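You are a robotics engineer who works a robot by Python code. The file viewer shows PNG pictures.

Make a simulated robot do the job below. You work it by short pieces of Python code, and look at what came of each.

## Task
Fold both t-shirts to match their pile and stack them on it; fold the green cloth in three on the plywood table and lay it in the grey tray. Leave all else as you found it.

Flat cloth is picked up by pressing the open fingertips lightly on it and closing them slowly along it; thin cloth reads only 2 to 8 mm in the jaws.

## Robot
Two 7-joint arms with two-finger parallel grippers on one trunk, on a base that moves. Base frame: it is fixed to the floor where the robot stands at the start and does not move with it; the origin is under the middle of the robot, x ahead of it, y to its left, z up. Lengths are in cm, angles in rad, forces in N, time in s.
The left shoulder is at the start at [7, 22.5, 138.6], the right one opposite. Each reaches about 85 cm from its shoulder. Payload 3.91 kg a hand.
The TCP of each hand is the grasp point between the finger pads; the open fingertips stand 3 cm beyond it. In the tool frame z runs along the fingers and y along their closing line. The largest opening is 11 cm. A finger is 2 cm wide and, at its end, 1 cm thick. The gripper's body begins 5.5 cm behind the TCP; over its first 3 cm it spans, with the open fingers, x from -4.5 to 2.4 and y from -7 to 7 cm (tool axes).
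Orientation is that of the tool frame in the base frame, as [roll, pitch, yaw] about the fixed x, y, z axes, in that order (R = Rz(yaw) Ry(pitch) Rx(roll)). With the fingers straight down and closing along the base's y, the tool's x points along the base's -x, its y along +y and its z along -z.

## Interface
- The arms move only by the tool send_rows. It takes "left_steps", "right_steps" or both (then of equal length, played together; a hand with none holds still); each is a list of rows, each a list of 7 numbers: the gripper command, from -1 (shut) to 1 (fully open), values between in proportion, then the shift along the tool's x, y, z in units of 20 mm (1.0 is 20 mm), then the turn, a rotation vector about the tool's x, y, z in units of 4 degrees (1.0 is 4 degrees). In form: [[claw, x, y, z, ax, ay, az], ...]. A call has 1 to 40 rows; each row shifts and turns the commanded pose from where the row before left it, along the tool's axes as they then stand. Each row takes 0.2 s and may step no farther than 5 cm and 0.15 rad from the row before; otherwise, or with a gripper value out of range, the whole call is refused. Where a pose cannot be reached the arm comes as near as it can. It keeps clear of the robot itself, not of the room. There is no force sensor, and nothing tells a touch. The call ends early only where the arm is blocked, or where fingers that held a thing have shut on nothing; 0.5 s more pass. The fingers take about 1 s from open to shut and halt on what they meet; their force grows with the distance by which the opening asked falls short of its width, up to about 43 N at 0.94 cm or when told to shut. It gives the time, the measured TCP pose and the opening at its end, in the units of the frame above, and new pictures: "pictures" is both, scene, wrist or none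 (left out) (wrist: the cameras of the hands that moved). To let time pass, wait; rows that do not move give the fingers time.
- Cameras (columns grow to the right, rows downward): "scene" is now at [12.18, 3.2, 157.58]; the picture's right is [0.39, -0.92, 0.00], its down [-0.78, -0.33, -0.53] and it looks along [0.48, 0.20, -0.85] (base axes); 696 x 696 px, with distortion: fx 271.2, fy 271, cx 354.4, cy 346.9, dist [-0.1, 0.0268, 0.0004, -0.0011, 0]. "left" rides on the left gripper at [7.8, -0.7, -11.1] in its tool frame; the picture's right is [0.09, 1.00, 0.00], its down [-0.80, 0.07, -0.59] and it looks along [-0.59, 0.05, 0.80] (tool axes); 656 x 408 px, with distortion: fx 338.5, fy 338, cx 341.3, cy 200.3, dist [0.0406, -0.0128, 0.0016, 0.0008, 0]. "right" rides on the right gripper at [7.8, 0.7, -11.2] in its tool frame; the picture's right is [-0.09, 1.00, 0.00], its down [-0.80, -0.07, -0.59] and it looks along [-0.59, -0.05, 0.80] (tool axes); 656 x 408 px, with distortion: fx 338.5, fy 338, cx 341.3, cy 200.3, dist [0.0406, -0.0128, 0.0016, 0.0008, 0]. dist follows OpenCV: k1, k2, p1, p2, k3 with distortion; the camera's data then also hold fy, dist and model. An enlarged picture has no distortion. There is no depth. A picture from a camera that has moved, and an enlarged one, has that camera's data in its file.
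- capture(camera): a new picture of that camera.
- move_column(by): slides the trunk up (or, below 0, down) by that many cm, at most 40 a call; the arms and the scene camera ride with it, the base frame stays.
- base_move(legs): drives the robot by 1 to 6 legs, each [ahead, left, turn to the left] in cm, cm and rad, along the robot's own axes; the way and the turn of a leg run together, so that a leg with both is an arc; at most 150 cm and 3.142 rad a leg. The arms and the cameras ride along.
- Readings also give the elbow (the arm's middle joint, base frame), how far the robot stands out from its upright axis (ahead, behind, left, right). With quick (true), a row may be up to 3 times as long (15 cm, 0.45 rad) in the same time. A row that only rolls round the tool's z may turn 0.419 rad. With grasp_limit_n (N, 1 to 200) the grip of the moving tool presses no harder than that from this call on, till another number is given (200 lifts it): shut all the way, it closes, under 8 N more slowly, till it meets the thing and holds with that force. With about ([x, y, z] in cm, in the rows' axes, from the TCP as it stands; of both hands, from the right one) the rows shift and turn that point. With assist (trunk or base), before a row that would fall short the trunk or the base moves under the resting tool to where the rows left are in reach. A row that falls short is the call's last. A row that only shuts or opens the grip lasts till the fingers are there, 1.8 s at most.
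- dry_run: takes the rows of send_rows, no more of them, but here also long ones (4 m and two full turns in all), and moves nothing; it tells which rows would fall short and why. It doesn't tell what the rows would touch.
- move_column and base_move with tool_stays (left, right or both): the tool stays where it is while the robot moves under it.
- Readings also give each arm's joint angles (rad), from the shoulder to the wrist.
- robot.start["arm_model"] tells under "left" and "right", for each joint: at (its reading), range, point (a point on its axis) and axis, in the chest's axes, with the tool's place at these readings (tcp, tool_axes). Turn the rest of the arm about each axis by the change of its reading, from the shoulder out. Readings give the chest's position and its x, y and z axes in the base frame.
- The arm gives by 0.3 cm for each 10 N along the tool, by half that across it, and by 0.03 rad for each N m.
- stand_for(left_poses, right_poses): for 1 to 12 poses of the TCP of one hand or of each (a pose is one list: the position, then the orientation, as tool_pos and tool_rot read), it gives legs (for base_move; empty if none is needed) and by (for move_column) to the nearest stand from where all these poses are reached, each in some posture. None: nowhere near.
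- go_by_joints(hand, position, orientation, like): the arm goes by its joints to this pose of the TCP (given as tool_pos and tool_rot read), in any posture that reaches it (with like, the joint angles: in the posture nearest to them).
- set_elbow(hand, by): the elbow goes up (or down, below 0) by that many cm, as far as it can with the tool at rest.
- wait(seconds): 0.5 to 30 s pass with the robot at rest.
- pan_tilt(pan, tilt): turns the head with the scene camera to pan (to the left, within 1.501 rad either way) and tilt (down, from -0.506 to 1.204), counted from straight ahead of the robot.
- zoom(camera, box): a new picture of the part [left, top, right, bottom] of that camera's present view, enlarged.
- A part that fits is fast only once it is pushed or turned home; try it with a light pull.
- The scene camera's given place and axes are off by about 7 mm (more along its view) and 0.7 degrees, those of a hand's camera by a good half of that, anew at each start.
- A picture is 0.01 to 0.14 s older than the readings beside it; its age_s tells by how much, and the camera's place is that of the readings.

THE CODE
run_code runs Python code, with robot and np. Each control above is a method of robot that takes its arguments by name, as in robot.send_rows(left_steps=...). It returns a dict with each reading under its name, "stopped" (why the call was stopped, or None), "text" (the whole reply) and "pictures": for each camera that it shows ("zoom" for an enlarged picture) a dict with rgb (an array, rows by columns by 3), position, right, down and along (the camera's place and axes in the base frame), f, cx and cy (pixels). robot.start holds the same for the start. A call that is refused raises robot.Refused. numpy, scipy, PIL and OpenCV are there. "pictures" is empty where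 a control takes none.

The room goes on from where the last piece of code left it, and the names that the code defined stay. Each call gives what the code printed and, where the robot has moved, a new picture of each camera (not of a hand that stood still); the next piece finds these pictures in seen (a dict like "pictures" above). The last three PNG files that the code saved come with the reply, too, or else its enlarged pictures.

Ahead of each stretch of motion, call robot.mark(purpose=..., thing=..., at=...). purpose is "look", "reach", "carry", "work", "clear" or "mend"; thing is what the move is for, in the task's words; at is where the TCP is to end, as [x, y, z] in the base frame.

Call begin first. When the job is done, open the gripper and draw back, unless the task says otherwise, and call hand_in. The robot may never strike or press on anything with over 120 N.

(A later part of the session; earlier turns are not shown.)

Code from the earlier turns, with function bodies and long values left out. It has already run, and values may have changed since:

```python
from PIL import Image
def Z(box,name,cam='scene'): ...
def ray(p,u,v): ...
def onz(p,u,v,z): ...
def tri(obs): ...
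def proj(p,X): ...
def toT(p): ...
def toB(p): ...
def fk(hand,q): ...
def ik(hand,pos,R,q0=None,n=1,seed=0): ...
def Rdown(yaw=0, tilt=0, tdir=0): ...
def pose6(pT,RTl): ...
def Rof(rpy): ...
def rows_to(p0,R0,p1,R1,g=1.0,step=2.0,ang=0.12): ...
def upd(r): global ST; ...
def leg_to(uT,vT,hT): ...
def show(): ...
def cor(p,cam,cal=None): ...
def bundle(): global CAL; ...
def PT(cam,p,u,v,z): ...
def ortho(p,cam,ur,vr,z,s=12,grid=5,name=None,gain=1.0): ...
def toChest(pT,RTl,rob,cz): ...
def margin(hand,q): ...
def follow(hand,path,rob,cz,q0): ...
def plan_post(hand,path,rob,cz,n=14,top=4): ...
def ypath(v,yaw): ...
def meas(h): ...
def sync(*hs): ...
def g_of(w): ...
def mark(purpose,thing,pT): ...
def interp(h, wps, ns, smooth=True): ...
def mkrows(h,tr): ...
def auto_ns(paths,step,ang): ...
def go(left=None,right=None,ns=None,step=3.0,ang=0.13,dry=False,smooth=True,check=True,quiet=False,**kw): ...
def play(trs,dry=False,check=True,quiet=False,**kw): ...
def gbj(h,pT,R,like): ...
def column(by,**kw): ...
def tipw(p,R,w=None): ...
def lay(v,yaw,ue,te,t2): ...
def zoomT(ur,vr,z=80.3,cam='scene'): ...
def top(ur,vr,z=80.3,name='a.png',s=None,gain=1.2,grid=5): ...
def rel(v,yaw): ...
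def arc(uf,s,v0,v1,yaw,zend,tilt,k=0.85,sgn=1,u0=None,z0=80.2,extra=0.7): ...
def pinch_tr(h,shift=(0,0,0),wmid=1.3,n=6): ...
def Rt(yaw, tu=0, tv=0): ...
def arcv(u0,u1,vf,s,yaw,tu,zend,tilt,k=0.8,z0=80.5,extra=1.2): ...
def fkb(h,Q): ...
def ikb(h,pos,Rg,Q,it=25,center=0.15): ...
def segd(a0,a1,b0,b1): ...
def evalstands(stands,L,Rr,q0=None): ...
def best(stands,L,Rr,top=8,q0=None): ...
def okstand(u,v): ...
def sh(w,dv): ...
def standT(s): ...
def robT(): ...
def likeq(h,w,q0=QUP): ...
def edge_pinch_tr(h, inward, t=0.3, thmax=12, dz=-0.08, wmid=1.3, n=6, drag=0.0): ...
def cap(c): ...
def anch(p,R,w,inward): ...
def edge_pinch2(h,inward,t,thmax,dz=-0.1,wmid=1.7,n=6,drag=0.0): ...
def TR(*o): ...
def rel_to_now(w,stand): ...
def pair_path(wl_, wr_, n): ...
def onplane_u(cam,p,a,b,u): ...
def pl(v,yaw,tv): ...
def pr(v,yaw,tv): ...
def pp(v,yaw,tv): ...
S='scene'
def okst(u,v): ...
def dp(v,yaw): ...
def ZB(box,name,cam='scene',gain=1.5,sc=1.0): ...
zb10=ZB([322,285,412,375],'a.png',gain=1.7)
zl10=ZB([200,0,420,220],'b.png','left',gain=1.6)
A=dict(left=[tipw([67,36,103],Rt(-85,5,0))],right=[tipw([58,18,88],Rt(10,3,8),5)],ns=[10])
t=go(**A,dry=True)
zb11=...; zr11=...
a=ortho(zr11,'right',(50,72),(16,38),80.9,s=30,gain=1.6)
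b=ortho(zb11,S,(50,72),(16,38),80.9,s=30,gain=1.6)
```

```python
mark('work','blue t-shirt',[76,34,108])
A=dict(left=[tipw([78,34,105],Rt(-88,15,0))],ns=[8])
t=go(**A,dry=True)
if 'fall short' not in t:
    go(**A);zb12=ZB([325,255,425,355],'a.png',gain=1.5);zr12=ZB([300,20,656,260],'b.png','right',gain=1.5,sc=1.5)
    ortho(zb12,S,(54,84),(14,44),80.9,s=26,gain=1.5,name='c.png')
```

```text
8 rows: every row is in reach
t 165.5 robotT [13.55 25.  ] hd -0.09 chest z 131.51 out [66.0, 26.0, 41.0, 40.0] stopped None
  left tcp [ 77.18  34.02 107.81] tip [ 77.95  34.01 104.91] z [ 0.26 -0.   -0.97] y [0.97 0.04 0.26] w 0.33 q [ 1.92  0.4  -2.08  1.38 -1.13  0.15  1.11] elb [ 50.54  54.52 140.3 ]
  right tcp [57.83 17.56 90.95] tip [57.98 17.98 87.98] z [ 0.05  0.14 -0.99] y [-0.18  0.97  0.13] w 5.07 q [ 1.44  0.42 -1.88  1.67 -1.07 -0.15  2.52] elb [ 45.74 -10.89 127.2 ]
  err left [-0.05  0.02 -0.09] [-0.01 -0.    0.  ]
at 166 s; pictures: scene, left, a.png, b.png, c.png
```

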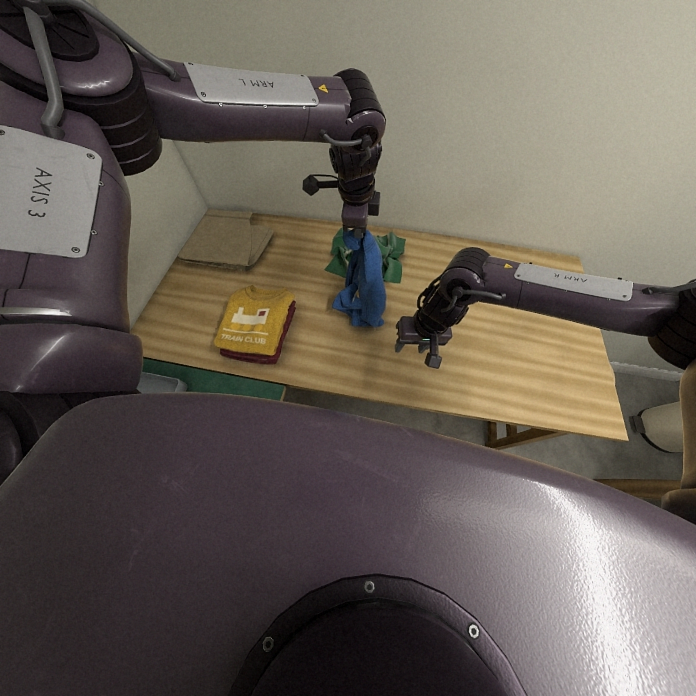

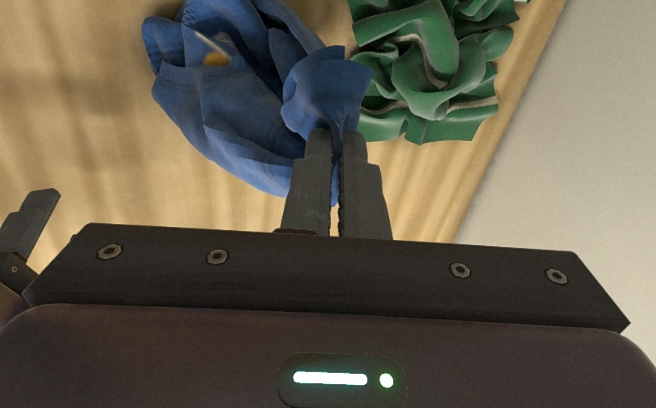

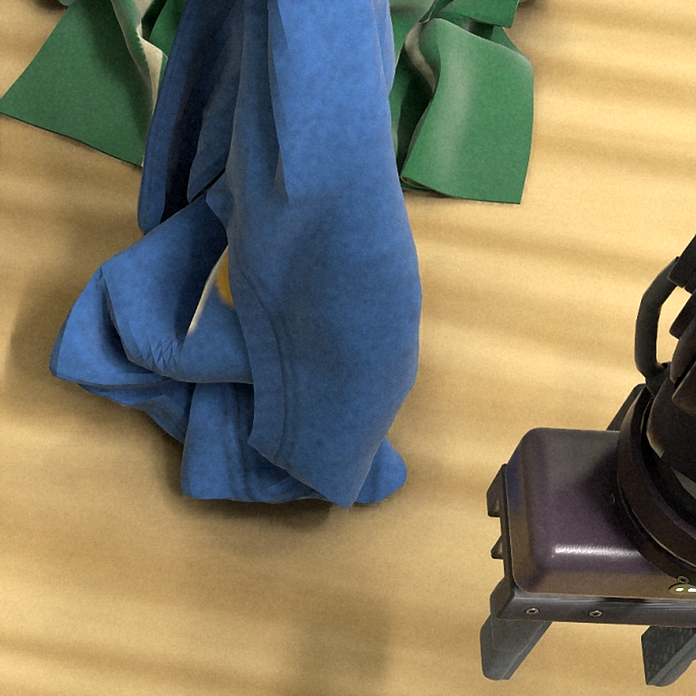

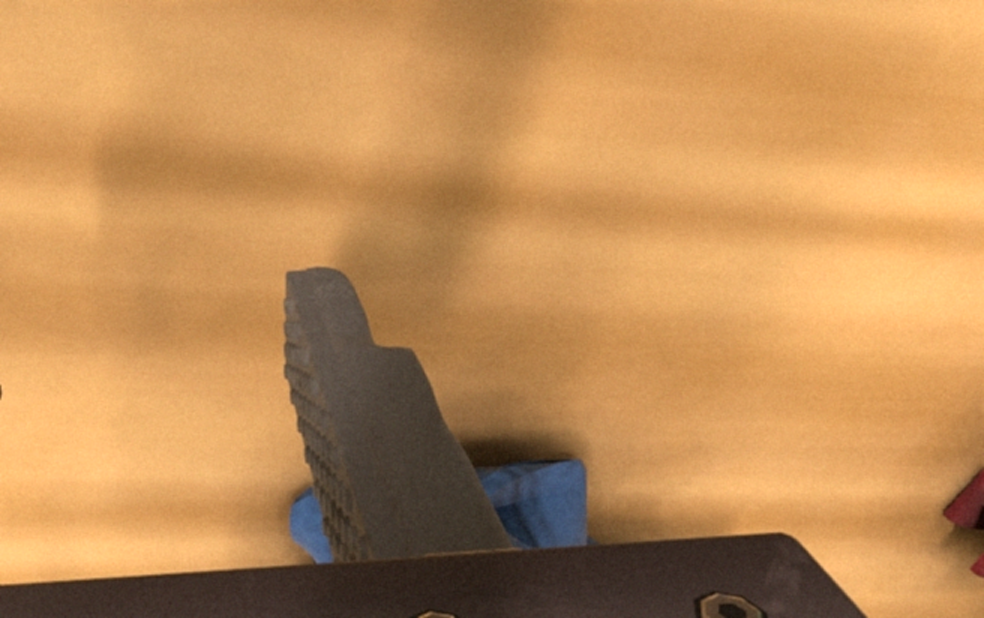

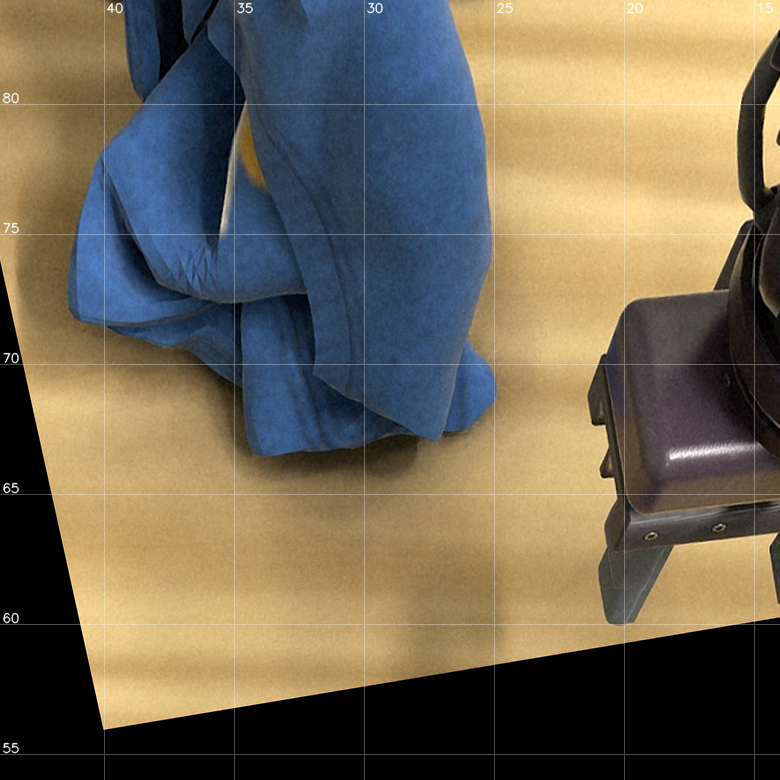

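```python
print('corner',TR((S,zb12,187,497),('right',zr12,583/1.5,461/1.5)))
print('collar corner',TR((S,zb12,249,442),('left',seen['left'],163,63)))
mark('reach','blue t-shirt',[66,33.3,83.3])
A=dict(right=[tipw([59,28,87],Rt(70,14,0),5),tipw([64.5,33.4,84.5],Rt(90,12,-5),5)],ns=[9,5])
t=go(**A,dry=True)
if 'fall short' not in t:
    go(**A);zr13=ZB([200,40,500,240],'a.png','right',gain=1.5,sc=1.5);zb13=ZB([325,265,425,365],'b.png',gain=1.5)
```

```text
corner (array([66.17, 34.  , 81.59]), [0.09, 0.09])
collar corner (array([67.73, 31.46, 84.12]), [0.18, 0.18])
14 rows: right hand would fall short: row 14 (row 14: the arm would meet the robot's body; short by 0.8 cm and 0.035 rad; another posture of the arm reaches the last pose; with assist the robot looks for a place from which the rows are in reach)
at 166 s; pictures: scene
```

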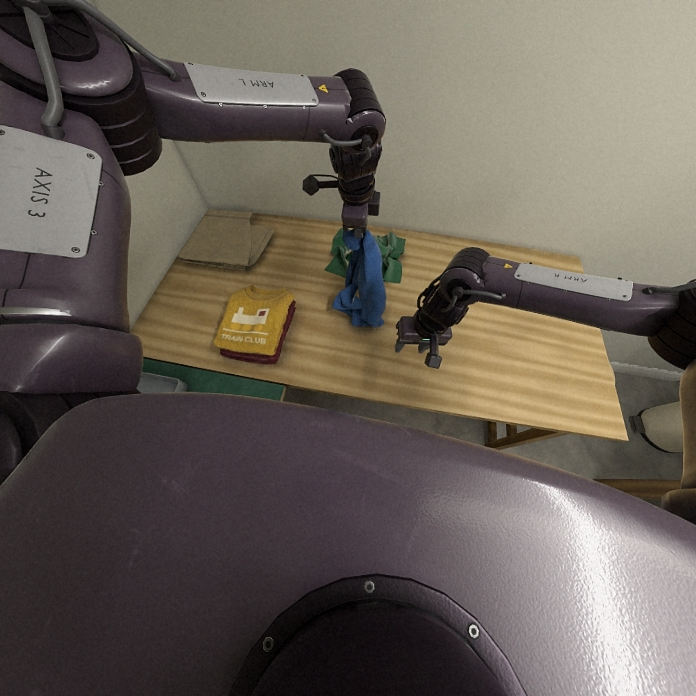

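```python
for tv in(0,4,8):
    A=dict(right=[tipw([59,28,87],Rt(70,14,tv),5),tipw([65.6,33.3,84.5],Rt(90,10,tv),5),tipw([66.2,33.3,80.4],Rt(90,6,tv),5),tipw([68.3,33.3,80.4],Rt(90,16,tv),5)],ns=[9,5,3,4])
    print(tv);t=go(**A,dry=True)
```

```text
0
21 rows: right hand would fall short: row 16, 17 (row 16: the arm would meet the robot's body; short by 1.8 cm and 0.017 rad; another posture of the arm reaches the last pose; with assist the robot looks for a place from which the rows are in reach)
4
21 rows: every row is in reach
8
21 rows: every row is in reach
at 166 s; pictures: scene
```

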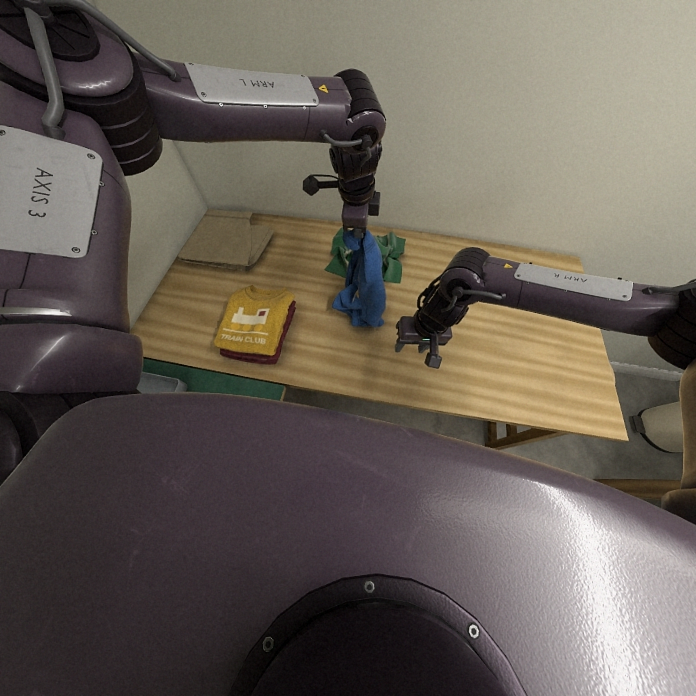

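```python
A=dict(right=[tipw([59,30,86.5],Rt(70,14,5),5),tipw([65.2,33.5,84],Rt(90,10,5),5),tipw([66.2,33.4,80.3],Rt(90,6,5),5)],ns=[9,5,4])
go(**A);zr13=ZB([200,40,500,240],'a.png','right',gain=1.5,sc=1.5)
```

```text
t 170.4 robotT [13.55 25.  ] hd -0.09 chest z 131.37 out [66.0, 26.0, 41.0, 29.0] stopped None
  left tcp [ 77.19  34.07 107.83] tip [ 77.96  34.06 104.93] z [ 0.26 -0.   -0.97] y [0.97 0.04 0.26] w 0.33 q [ 1.92  0.4  -2.08  1.37 -1.14  0.16  1.11] elb [ 50.64  54.48 140.2 ]
  right tcp [66.01 33.28 83.44] tip [66.35 33.53 80.47] z [ 0.11  0.08 -0.99] y [-0.99  0.   -0.11] w 5.08 q [ 1.29 -0.34 -2.1   0.69 -0.96  0.08  1.06] elb [ 46.16  11.37 122.7 ]
  err right [0.12 0.15 0.17] [-0.01 -0.01  0.  ]
at 170 s; pictures: scene, right, a.png
```

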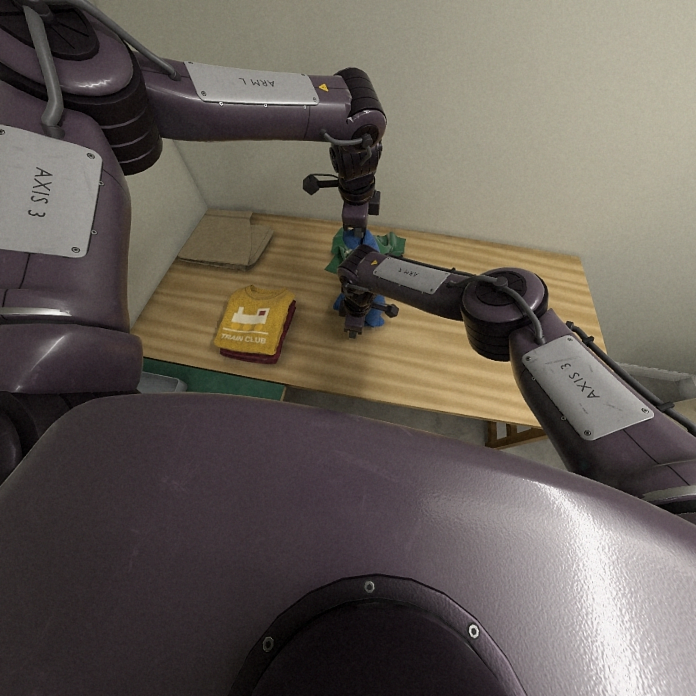

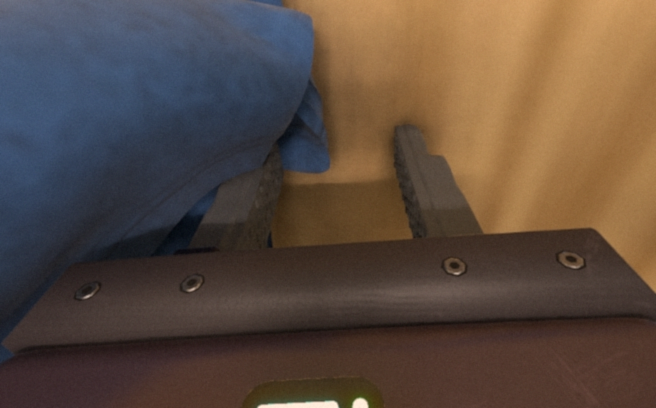

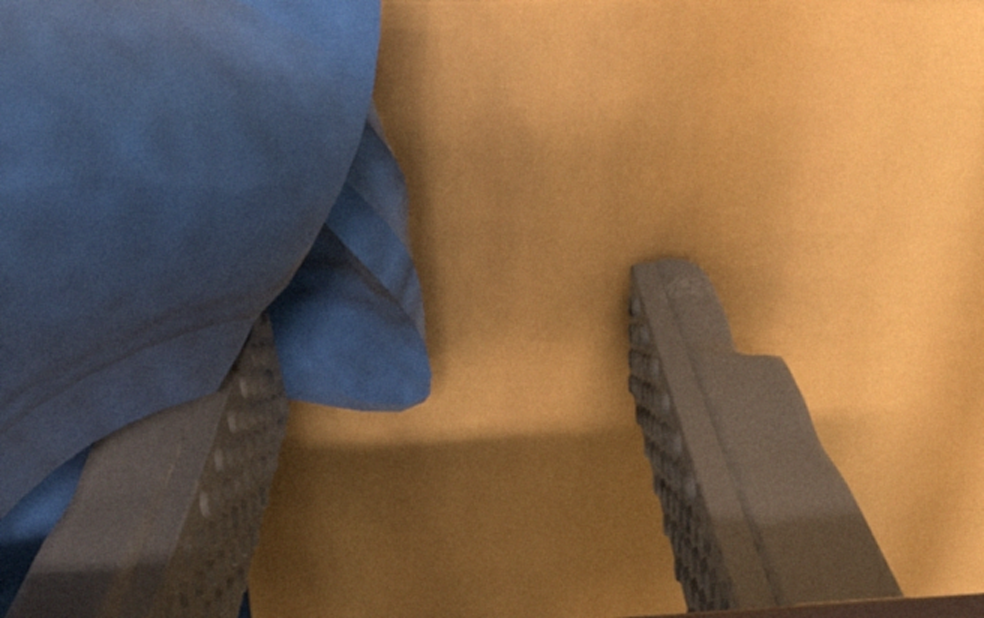

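```python
mark('work','blue t-shirt',[58,12,112])
T={'right':edge_pinch2('right',(1,0,0),.55,16,dz=0.0,wmid=1.4,drag=.5)}
play(T)
A=dict(left=[tipw([76,37,105],Rt(-88,14,0)),tipw([70,44,105],Rt(-90,10,-5))],right=[tipw([62,30,87],Rt(120,12,8)),tipw([57,19,98],Rt(195,5,8))],ns=[6,11])
t=go(**A,dry=True)
if 'fall short' not in t: go(**A);zb=ZB([290,230,450,390],'a.png',gain=1.4)
```

```text
t 172.4 robotT [13.55 25.01] hd -0.09 chest z 131.37 out [66.0, 26.0, 41.0, 29.0] stopped None
  left tcp [ 77.2   34.09 107.85] tip [ 77.98  34.07 104.95] z [ 0.26 -0.   -0.97] y [0.97 0.04 0.26] w 0.33 q [ 1.92  0.4  -2.08  1.37 -1.14  0.16  1.11] elb [ 50.54  54.52 140.3 ]
  right tcp [66.92 33.26 83.3 ] tip [67.77 33.5  80.43] z [ 0.28  0.08 -0.96] y [-0.96  0.   -0.28] w 0.23 q [ 1.25 -0.25 -2.    0.85 -0.9  -0.23  1.04] elb [ 46.66   8.67 121.7 ]
  err right [-0.01  0.13 -0.01] [-0.01 -0.01 -0.  ]
17 rows: every row is in reach
t 176.4 robotT [13.55 25.  ] hd -0.09 chest z 131.52 out [58.0, 26.0, 52.0, 37.0] stopped None
  left tcp [ 69.54  44.3  107.81] tip [ 70.05  44.02 104.87] z [ 0.17 -0.09 -0.98] y [0.99 0.01 0.17] w 0.33 q [ 2.04  0.84 -2.13  1.75 -1.14  0.17  0.99] elb [ 44.24  66.15 140.2 ]
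  right tcp [ 56.78  18.73 100.94] tip [57.03 19.13 97.98] z [ 0.08  0.13 -0.99] y [ 0.26 -0.96 -0.11] w 0.23 q [ 1.96  0.32 -2.17  1.92 -0.87  0.12 -0.35] elb [ 45.39  -8.35 141.5 ]
  err left [ 0.06  0.04 -0.13] [-0.  0.  0.]
  err right [ 0.04  0.15 -0.02] [-0.  0. -0.]
at 176 s; pictures: scene, right, left, a.png
```

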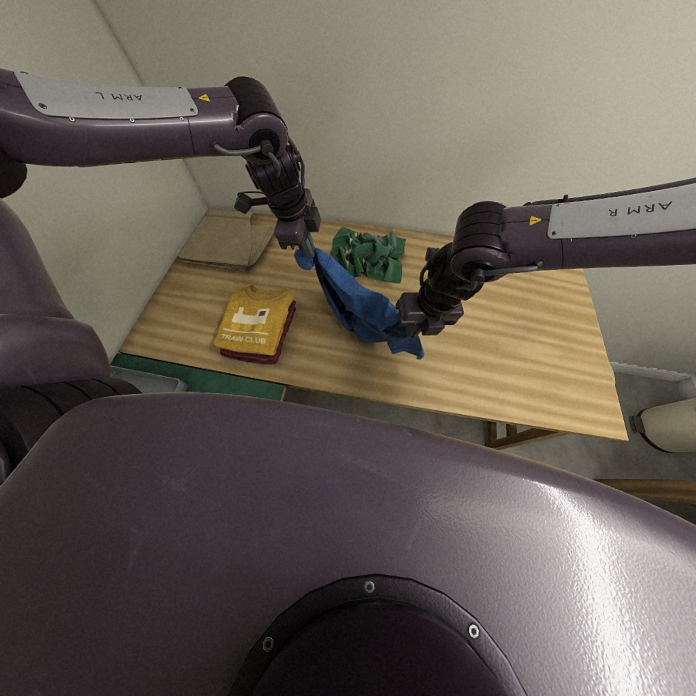

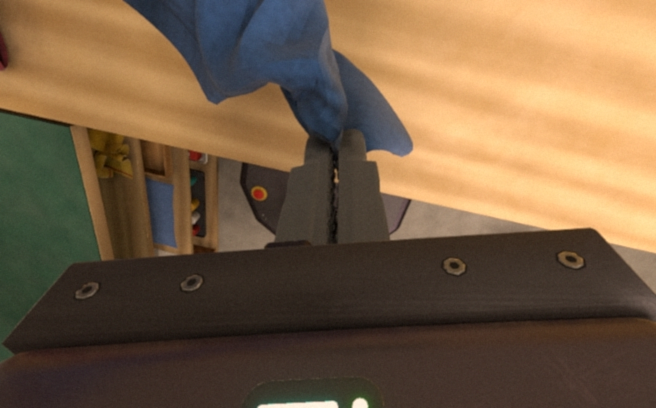

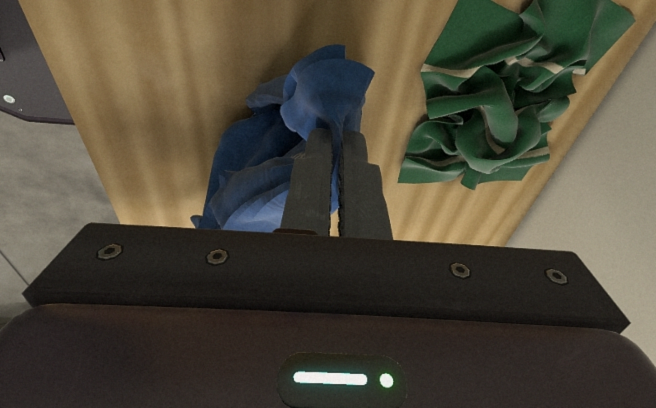

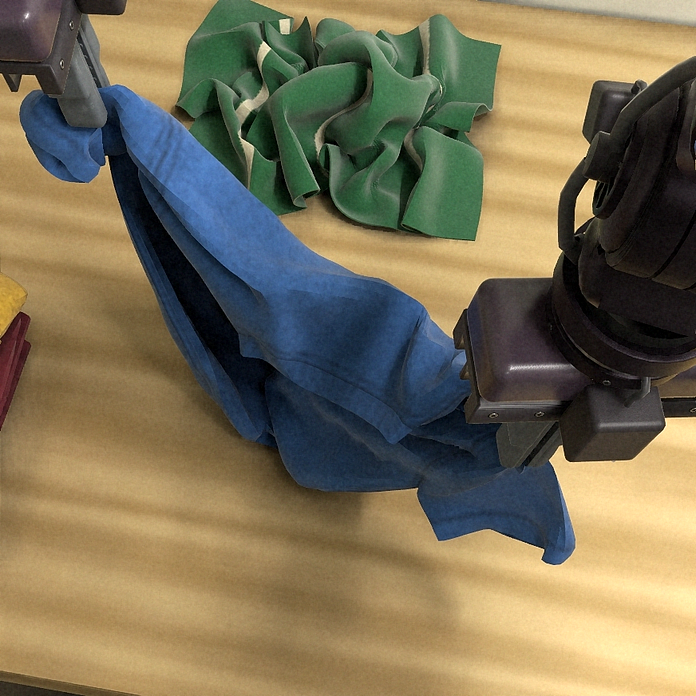

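```python
A=dict(left=[tipw([63,42,113],Rt(-90,8,-5)),tipw([58,38,123],Rt(-90,8,-5))],right=[tipw([58,10,112],Rt(245,8,5)),tipw([58,4.8,124.5],Rt(268,8,5))],ns=[8,7])
t=go(**A,dry=True)
if 'fall short' not in t:
    go(**A);r=upd(robot.pan_tilt(pan=0.05,tilt=0.95))
```

```text
15 rows: every row is in reach
t 181.7 robotT [13.55 25.  ] hd -0.09 chest z 131.39 out [50.0, 26.0, 49.0, 47.0] stopped None
  left tcp [ 57.49  38.25 125.95] tip [ 57.91  38.01 122.99] z [ 0.14 -0.08 -0.99] y [0.99 0.   0.14] w 0.33 q [ 2.64  0.75 -2.11  2.08 -1.31  0.64  1.34] elb [ 36.56  64.92 151.1 ]
  right tcp [ 57.54   4.63 127.46] tip [ 57.97   4.88 124.5 ] z [ 0.14  0.08 -0.99] y [ 0.99 -0.04  0.14] w 0.23 q [ 2.67  0.66 -2.21  1.94 -1.22  0.72 -1.99] elb [ 29.6  -16.06 153.  ]
  err left [-0.09 -0.01 -0.01] [ 0.01  0.   -0.  ]
  err right [-0.04  0.09  0.  ] [-0.   -0.01 -0.  ]
at 183 s; pictures: scene, right, left
```

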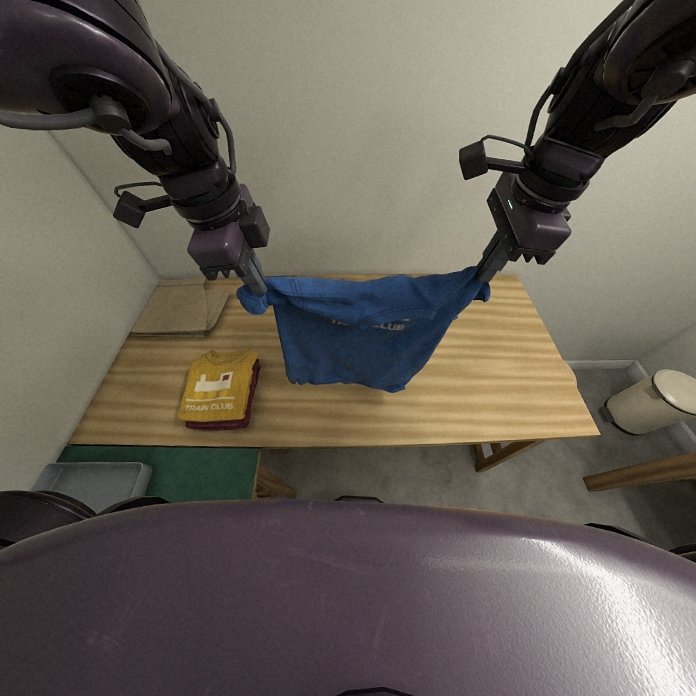

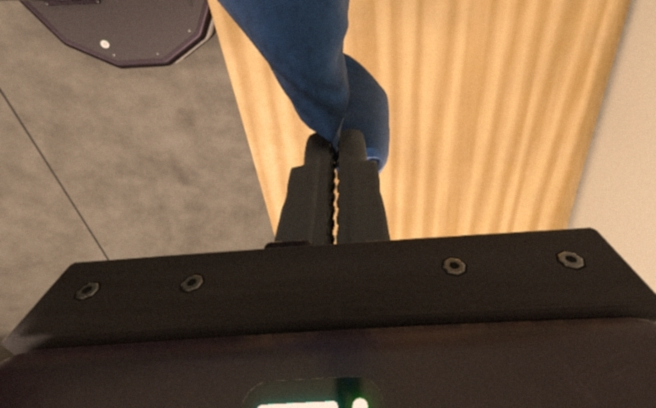

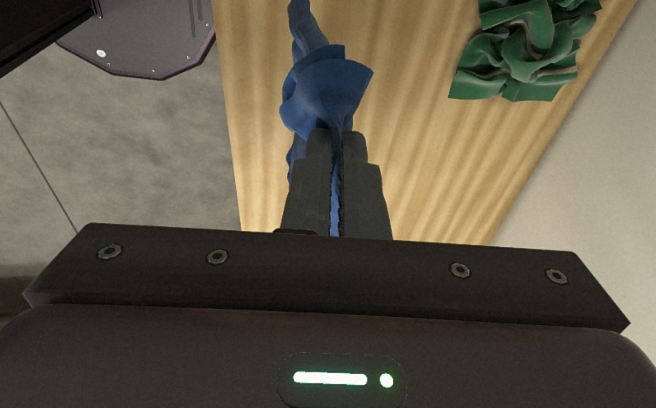

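```python
zb=ZB([230,200,500,470],'a.png',gain=1.7,sc=1.4)
```

```text
at 183 s; pictures: a.png
```

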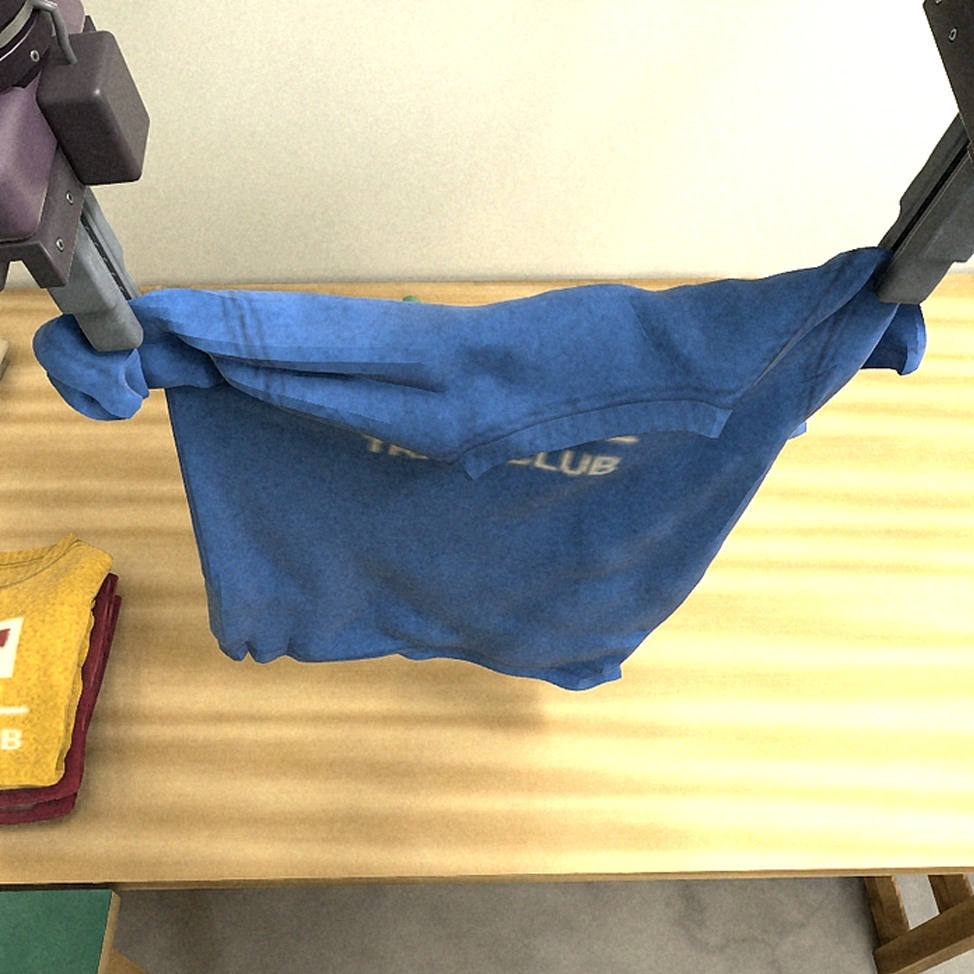

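```python
for n,a,b in(('hemL',230,655),('hemM',420,657),('hemR',600,688),('side L top',168,390),('T',368,440),('B',618,465),('R mid',790,430),('R2',700,570)):
    print(n,onplane_u(S,zb,a/1.4,b/1.4,58.2))
for n,a,b in(('neckL',470,476),('neckR',722,436)):print(n,onplane_u(S,zb,a/1.4,b/1.4,55))
```

```text
hemL [58.2  39.32 92.17]
hemM [58.2  25.95 91.03]
hemR [58.2  12.21 85.03]
side L top [ 58.2   37.06 118.76]
T [ 58.2   27.93 114.81]
B [ 58.2   14.83 112.27]
R mid [ 58.2    6.38 114.74]
R2 [ 58.2    8.11 101.63]
neckL [ 55.    22.91 115.68]
neckR [ 55.    11.33 118.14]
at 183 s; pictures: none, as the robot has not moved
```

```python
mark('work','blue t-shirt',[85,-1,84.5])
r=upd(robot.base_move(legs=[leg_to(-2,-1,0)]));sync();show()
A=dict(left=[tipw([42.5,15.2,107],Rt(-90,5,-3))],right=[tipw([42.5,-17.2,114.3],Rt(270,5,3))],ns=[8])
t=go(**A,dry=True)
if 'fall short' not in t:
    go(**A);zb=ZB([200,200,500,500],'a.png',gain=1.7,sc=1.2)
```

```text
t 185.5 robotT [-1.53 -1.22] hd 0.0 chest z 131.39 out [50.0, 26.0, 49.0, 47.0] stopped None
  left tcp [ 40.5   16.01 125.96] tip [ 40.94  15.79 123.  ] z [ 0.15 -0.07 -0.99] y [0.99 0.09 0.14] w 0.33 q [ 2.64  0.76 -2.11  2.08 -1.3   0.64  1.34] elb [ 17.31  40.89 151.  ]
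  right tcp [ 43.62 -17.5  127.46] tip [ 44.02 -17.2  124.5 ] z [ 0.14  0.1  -0.99] y [0.99 0.05 0.14] w 0.23 q [ 2.67  0.66 -2.21  1.94 -1.22  0.72 -1.99] elb [ 17.76 -40.48 152.9 ]
8 rows: every row is in reach
t 188.2 robotT [-1.52 -1.21] hd 0.001 chest z 131.41 out [49.0, 26.0, 49.0, 48.0] stopped None
  left tcp [ 42.35  15.46 109.9 ] tip [ 42.61  15.29 106.92] z [ 0.09 -0.06 -0.99] y [1.   0.   0.09] w 0.33 q [ 2.24  0.72 -2.21  2.08 -1.11  0.28  1.3 ] elb [ 24.54  40.03 145.3 ]
  right tcp [ 42.32 -17.25 117.29] tip [ 42.57 -17.09 114.3 ] z [ 0.08  0.05 -1.  ] y [1.   0.   0.08] w 0.23 q [ 2.45  0.7  -2.2   2.07 -1.16  0.49 -1.84] elb [ 21.68 -41.47 149.2 ]
  err left [ 0.11  0.1  -0.08] [-0.  0. -0.]
  err right [0.08 0.11 0.01] [0. 0. 0.]
at 188 s; pictures: scene, right, left, a.png
```

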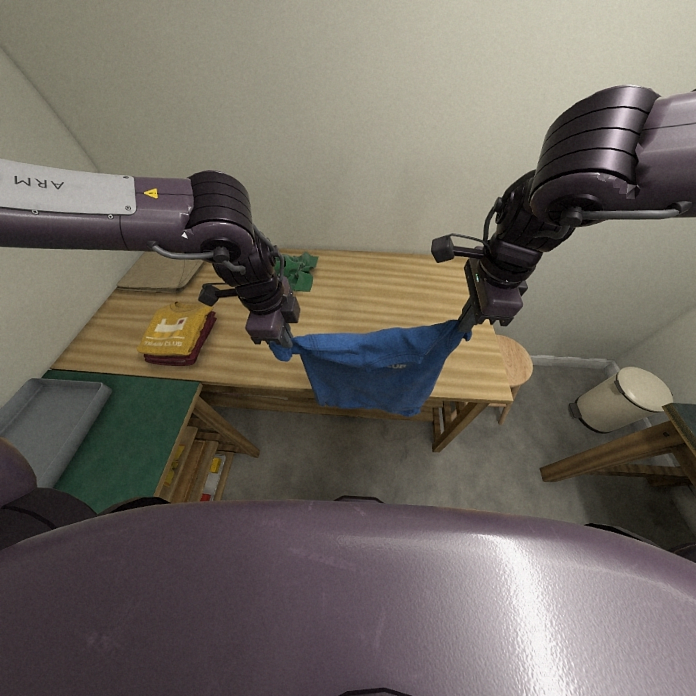

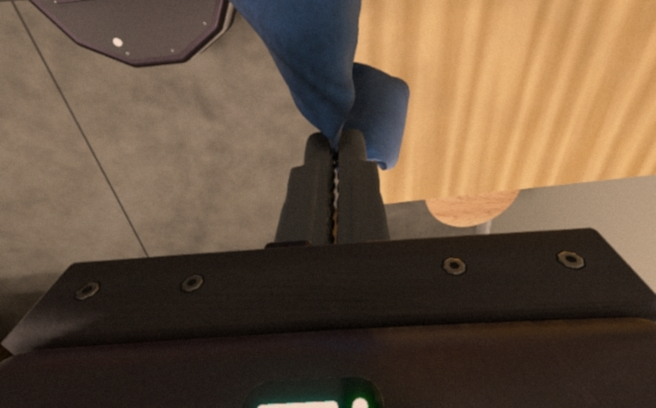

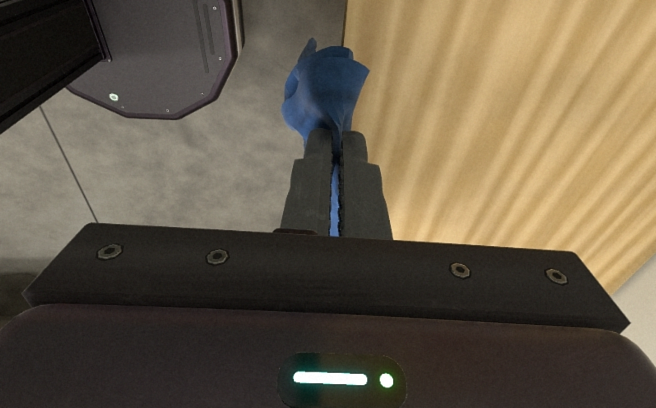

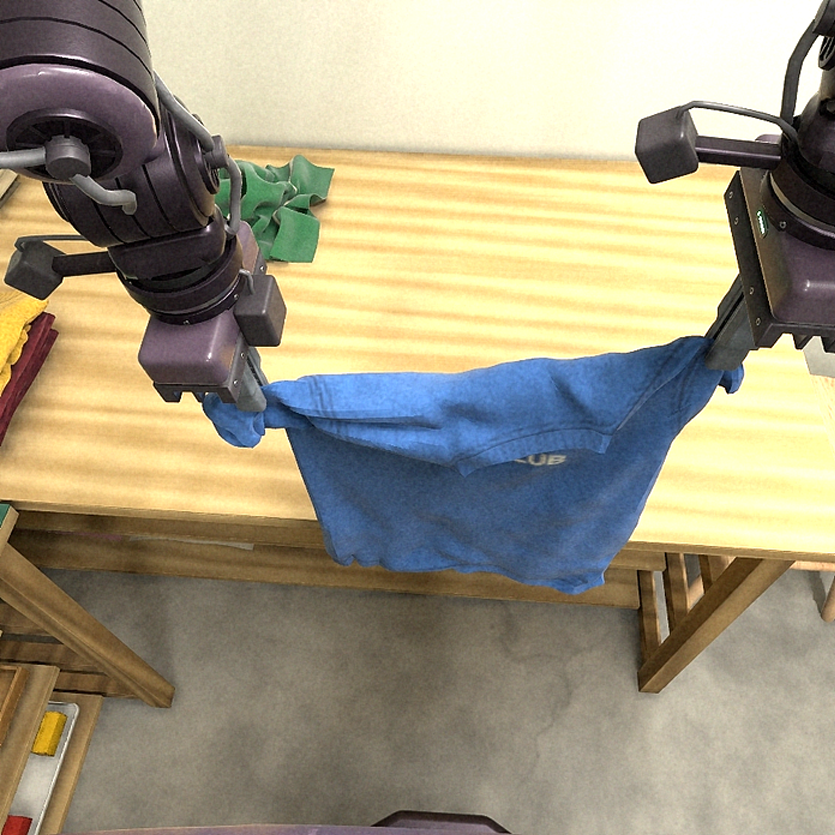

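```python
A=dict(left=[tipw([42.5,15.2,95],Rt(-90,2,-3)),tipw([50,15.2,87],Rt(-90,0,-3))],right=[tipw([43.5,-17.2,102],Rt(270,2,3)),tipw([56,-17.2,90.5],Rt(270,0,3))],ns=[6,8])
t=go(**A,dry=True)
if 'fall short' not in t:
    go(**A,quiet=True)
    r=upd(robot.base_move(legs=[leg_to(27,-1,0)]));sync();show()
    r=upd(robot.pan_tilt(pan=0.0,tilt=1.15))
    zz=top((46,100),(-30,30),80.5,gain=1.4)
```

```text
14 rows: every row is in reach
t 195.5 robotT [27.41 -0.97] hd 0.003 chest z 131.37 out [63.0, 26.0, 43.0, 40.0] stopped None
  left tcp [79.2  15.6  89.89] tip [79.2  15.43 86.89] z [ 0.   -0.06 -1.  ] y [1. 0. 0.] w 0.33 q [ 1.64  0.5  -2.19  1.48 -0.94  0.13  1.  ] elb [ 61.49  34.56 132.  ]
  right tcp [ 85.06 -17.1   93.47] tip [ 85.05 -16.96  90.47] z [-0.    0.05 -1.  ] y [ 1. -0. -0.] w 0.23 q [ 1.68  0.38 -2.19  1.25 -1.    0.29 -2.22] elb [ 62.74 -32.95 133.3 ]
at 197 s; pictures: scene, right, left, a.png
```

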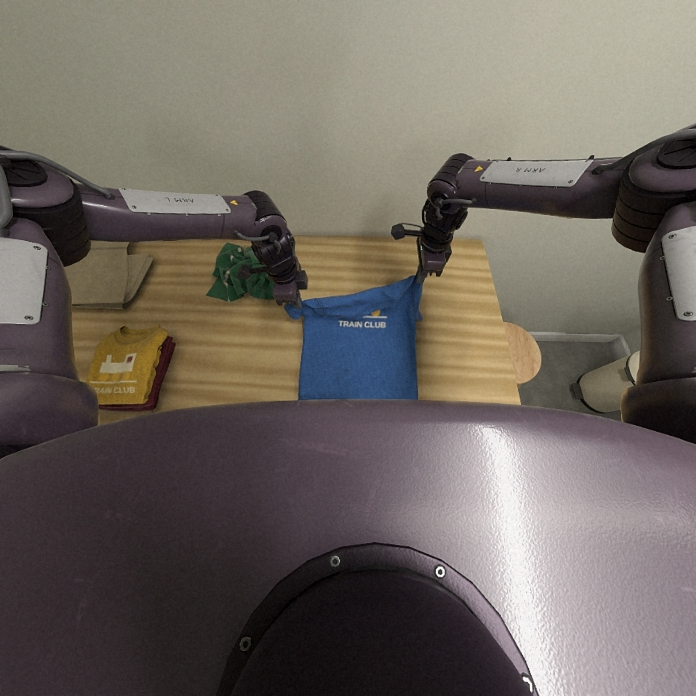

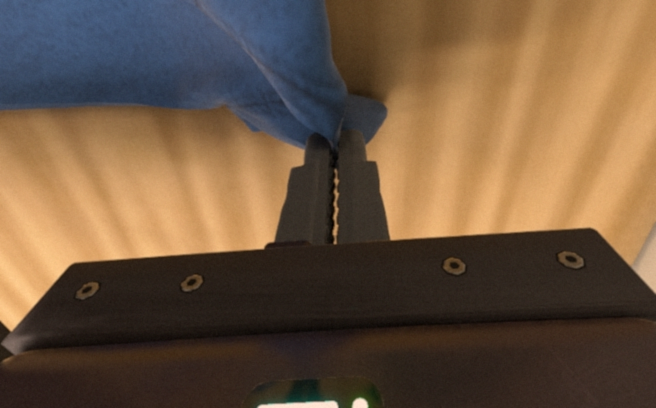

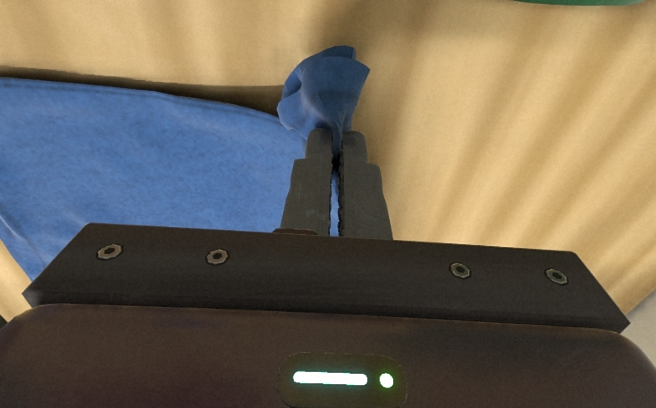

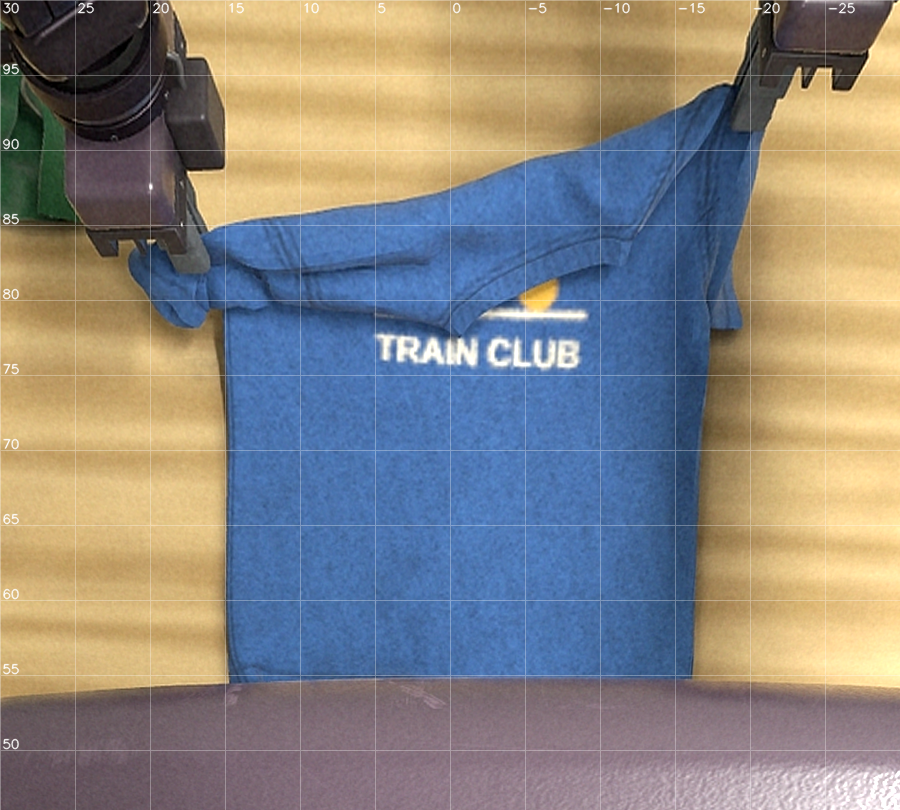

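```python
go(left=[tipw([79.8,16.5,81.8],Rt(-90,0,-6))],right=[tipw([85,-16.8,88],Rt(270,0,3))],ns=[4],quiet=True)
mark('reach','blue t-shirt',[76,2,92])
A=dict(left=[tipw([79.8,16.8,82],Rt(-90,0,-6),4),tipw([79.5,17,88.5],Rt(-90,0,-8),4.5),tipw([76,6,91],Rt(-90,10,-12),4.5)],ns=[3,3,5])
t=go(**A,dry=True)
if 'fall short' not in t:
    go(**A);zb14=ZB([280,250,440,410],'a.png',gain=1.5,sc=1.3);zl14=ZB([180,0,520,230],'b.png','left',gain=1.4,sc=1.5)
```

```text
11 rows: every row is in reach
t 201.0 robotT [27.1  -0.32] hd 0.003 chest z 131.29 out [63.0, 26.0, 44.0, 40.0] stopped None
  left tcp [75.31  6.67 93.93] tip [75.83  6.03 91.04] z [ 0.17 -0.21 -0.96] y [0.98 0.02 0.17] w 4.5 q [ 1.67  0.54 -2.09  1.8  -0.83 -0.12  1.21] elb [ 60.82  35.81 132.8 ]
  right tcp [ 84.88 -16.91  91.11] tip [ 84.88 -16.77  88.11] z [-0.    0.05 -1.  ] y [ 1. -0. -0.] w 0.23 q [ 1.62  0.36 -2.2   1.19 -0.97  0.28 -2.23] elb [ 63.05 -32.21 131.7 ]
  err left [-0.17  0.05  0.04] [-0.01 -0.   -0.  ]
at 201 s; pictures: scene, right, left, a.png, b.png
```

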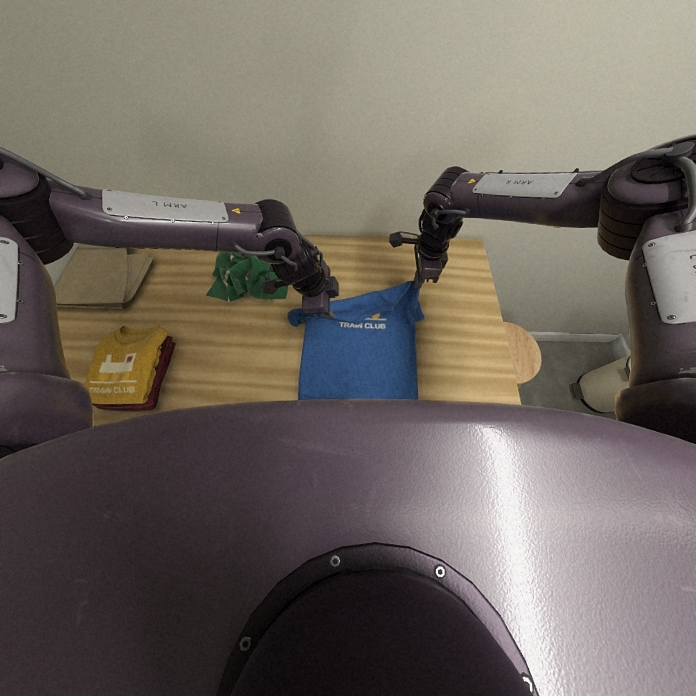

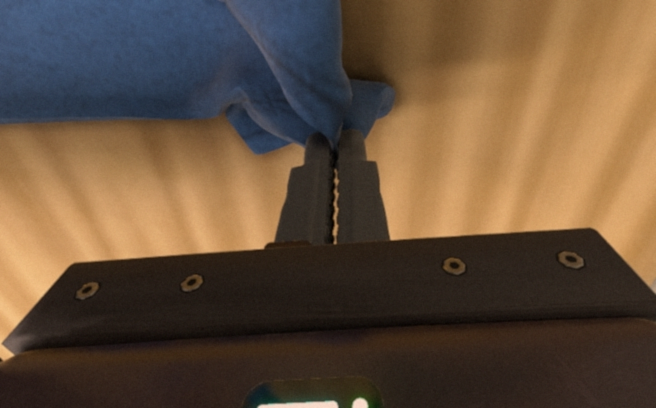

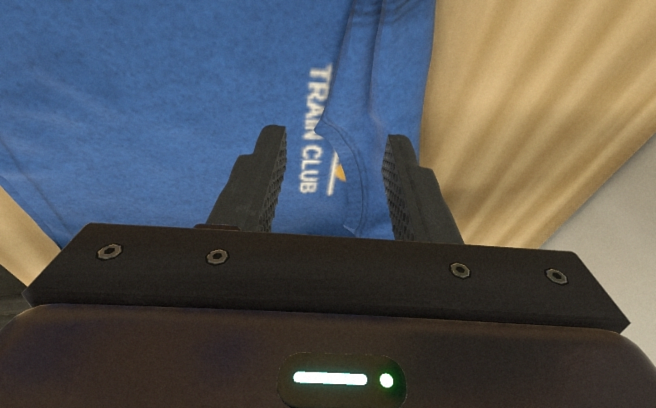

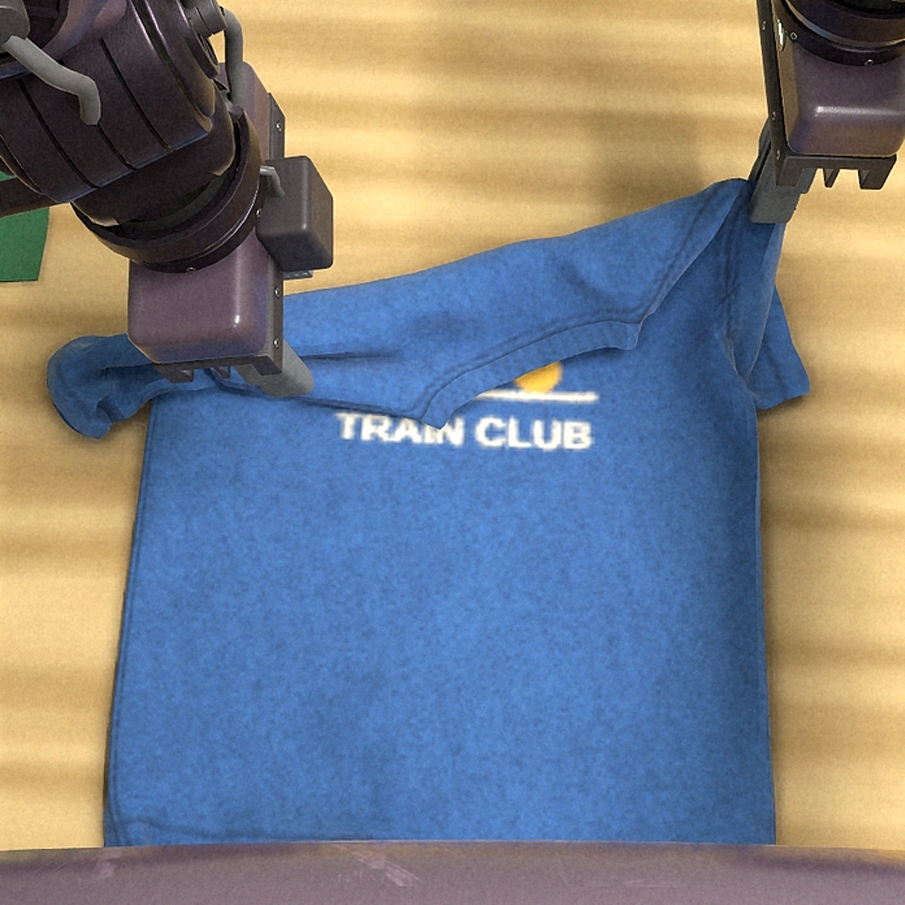

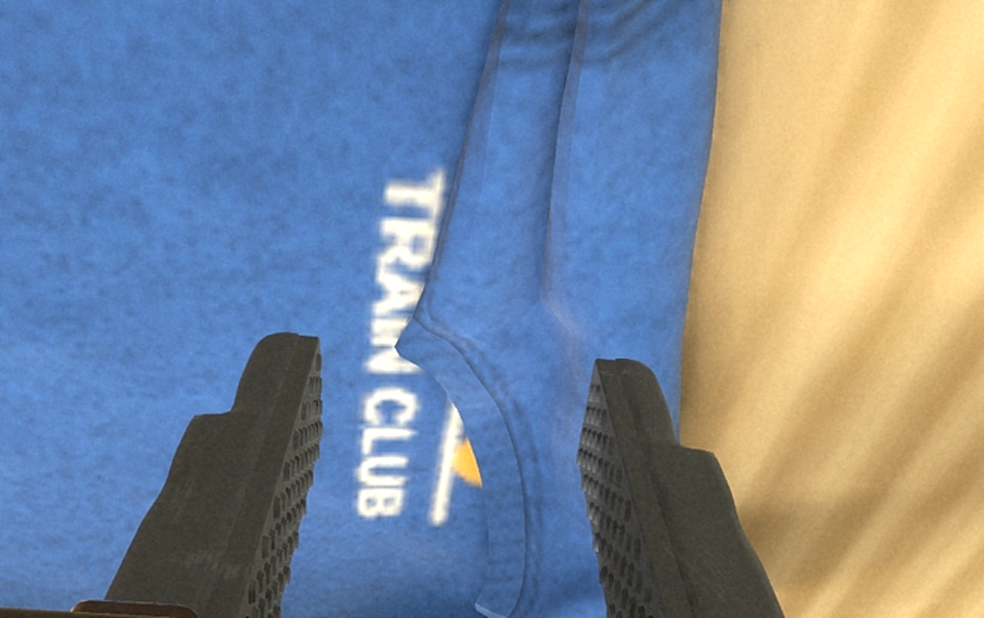

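```python
print('neck',TR((S,zb14,441/1.3,429/1.3),('left',zl14,396/1.5,347/1.5)))
print('T',TR((S,zb14,345/1.3,439/1.3),('left',zl14,387/1.5,188/1.5)))
print('B',TR((S,zb14,590/1.3,447/1.3),('left',zl14,361/1.5,517/1.5)))
print('line end',TR((S,zb14,597/1.3,397/1.3),('left',zl14,437/1.5,522/1.5)))
print('neck seam',TR((S,zb14,421/1.3,417/1.3),('left',zl14,417/1.5,313/1.5)))
```

```text
neck (array([76.17, -0.78, 80.65]), [0.05, 0.05])
T (array([75.74,  4.17, 80.36]), [0.07, 0.07])
B (array([75.22, -8.44, 80.55]), [0.06, 0.06])
line end (array([78.08, -8.9 , 80.61]), [0.01, 0.01])
neck seam (array([76.84,  0.3 , 80.55]), [0.05, 0.05])
at 201 s; pictures: none, as the robot has not moved
```

```python
mark('work','blue t-shirt',[95,4,84.5])
go(left=[tipw([77.5,0.8,84],Rt(-90,0,-4),4.5),tipw([77.5,0.6,80.62],Rt(-90,0,-3),4.5)],ns=[5,4])
play({'left':pinch_tr('left',(2.0,0,0))})
go(left=[tipw([80.5,0.8,84.5],Rt(-90,0,-3))],ns=[4])
zl=ZB([200,20,480,230],'a.png','left',gain=1.4,sc=1.4);zb=ZB([280,250,440,410],'b.png',gain=1.5,sc=1.2)
```

```text
t 204.0 robotT [27.1  -0.32] hd 0.003 chest z 131.29 out [63.0, 26.0, 31.0, 40.0] stopped None
  left tcp [77.3   0.84 83.73] tip [77.3   0.68 80.73] z [-0.   -0.05 -1.  ] y [ 1.  0. -0.] w 4.5 q [ 1.42  0.08 -2.12  1.18 -0.94  0.08  1.16] elb [ 63.87  22.62 125.9 ]
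  right tcp [ 84.87 -16.98  91.08] tip [ 84.87 -16.83  88.08] z [-0.    0.05 -1.  ] y [ 1. -0. -0.] w 0.23 q [ 1.62  0.36 -2.2   1.2  -0.97  0.28 -2.23] elb [ 63.05 -32.21 131.7 ]
  err left [-0.2   0.08  0.11] [0. 0. 0.]
t 206.4 robotT [27.1  -0.32] hd 0.003 chest z 131.39 out [63.0, 26.0, 30.0, 40.0] stopped None
  left tcp [79.37  0.83 83.77] tip [79.37  0.66 80.77] z [-0.   -0.06 -1.  ] y [ 1. -0. -0.] w 0.2 q [ 1.43  0.04 -2.16  1.08 -0.92  0.16  1.13] elb [ 63.86  21.32 126.  ]
  right tcp [ 84.87 -16.99  91.08] tip [ 84.87 -16.85  88.08] z [-0.    0.05 -1.  ] y [ 1. -0. -0.] w 0.23 q [ 1.62  0.36 -2.2   1.19 -0.97  0.28 -2.23] elb [ 63.05 -32.21 131.7 ]
  err left [-0.13  0.07  0.15] [-0.  0. -0.]
t 207.6 robotT [27.1  -0.32] hd 0.003 chest z 131.39 out [63.0, 26.0, 31.0, 40.0] stopped None
  left tcp [80.34  1.05 87.56] tip [80.34  0.88 84.56] z [-0.   -0.06 -1.  ] y [ 1. -0. -0.] w 0.2 q [ 1.5   0.07 -2.12  1.13 -0.98  0.18  1.13] elb [ 64.16  22.28 128.3 ]
  right tcp [ 84.87 -16.98  91.08] tip [ 84.87 -16.83  88.08] z [-0.    0.05 -1.  ] y [ 1. -0. -0.] w 0.23 q [ 1.62  0.36 -2.2   1.19 -0.97  0.28 -2.23] elb [ 63.05 -32.21 131.7 ]
  err left [-0.16  0.09  0.06] [-0.  0. -0.]
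at 208 s; pictures: scene, left, a.png, b.png
```

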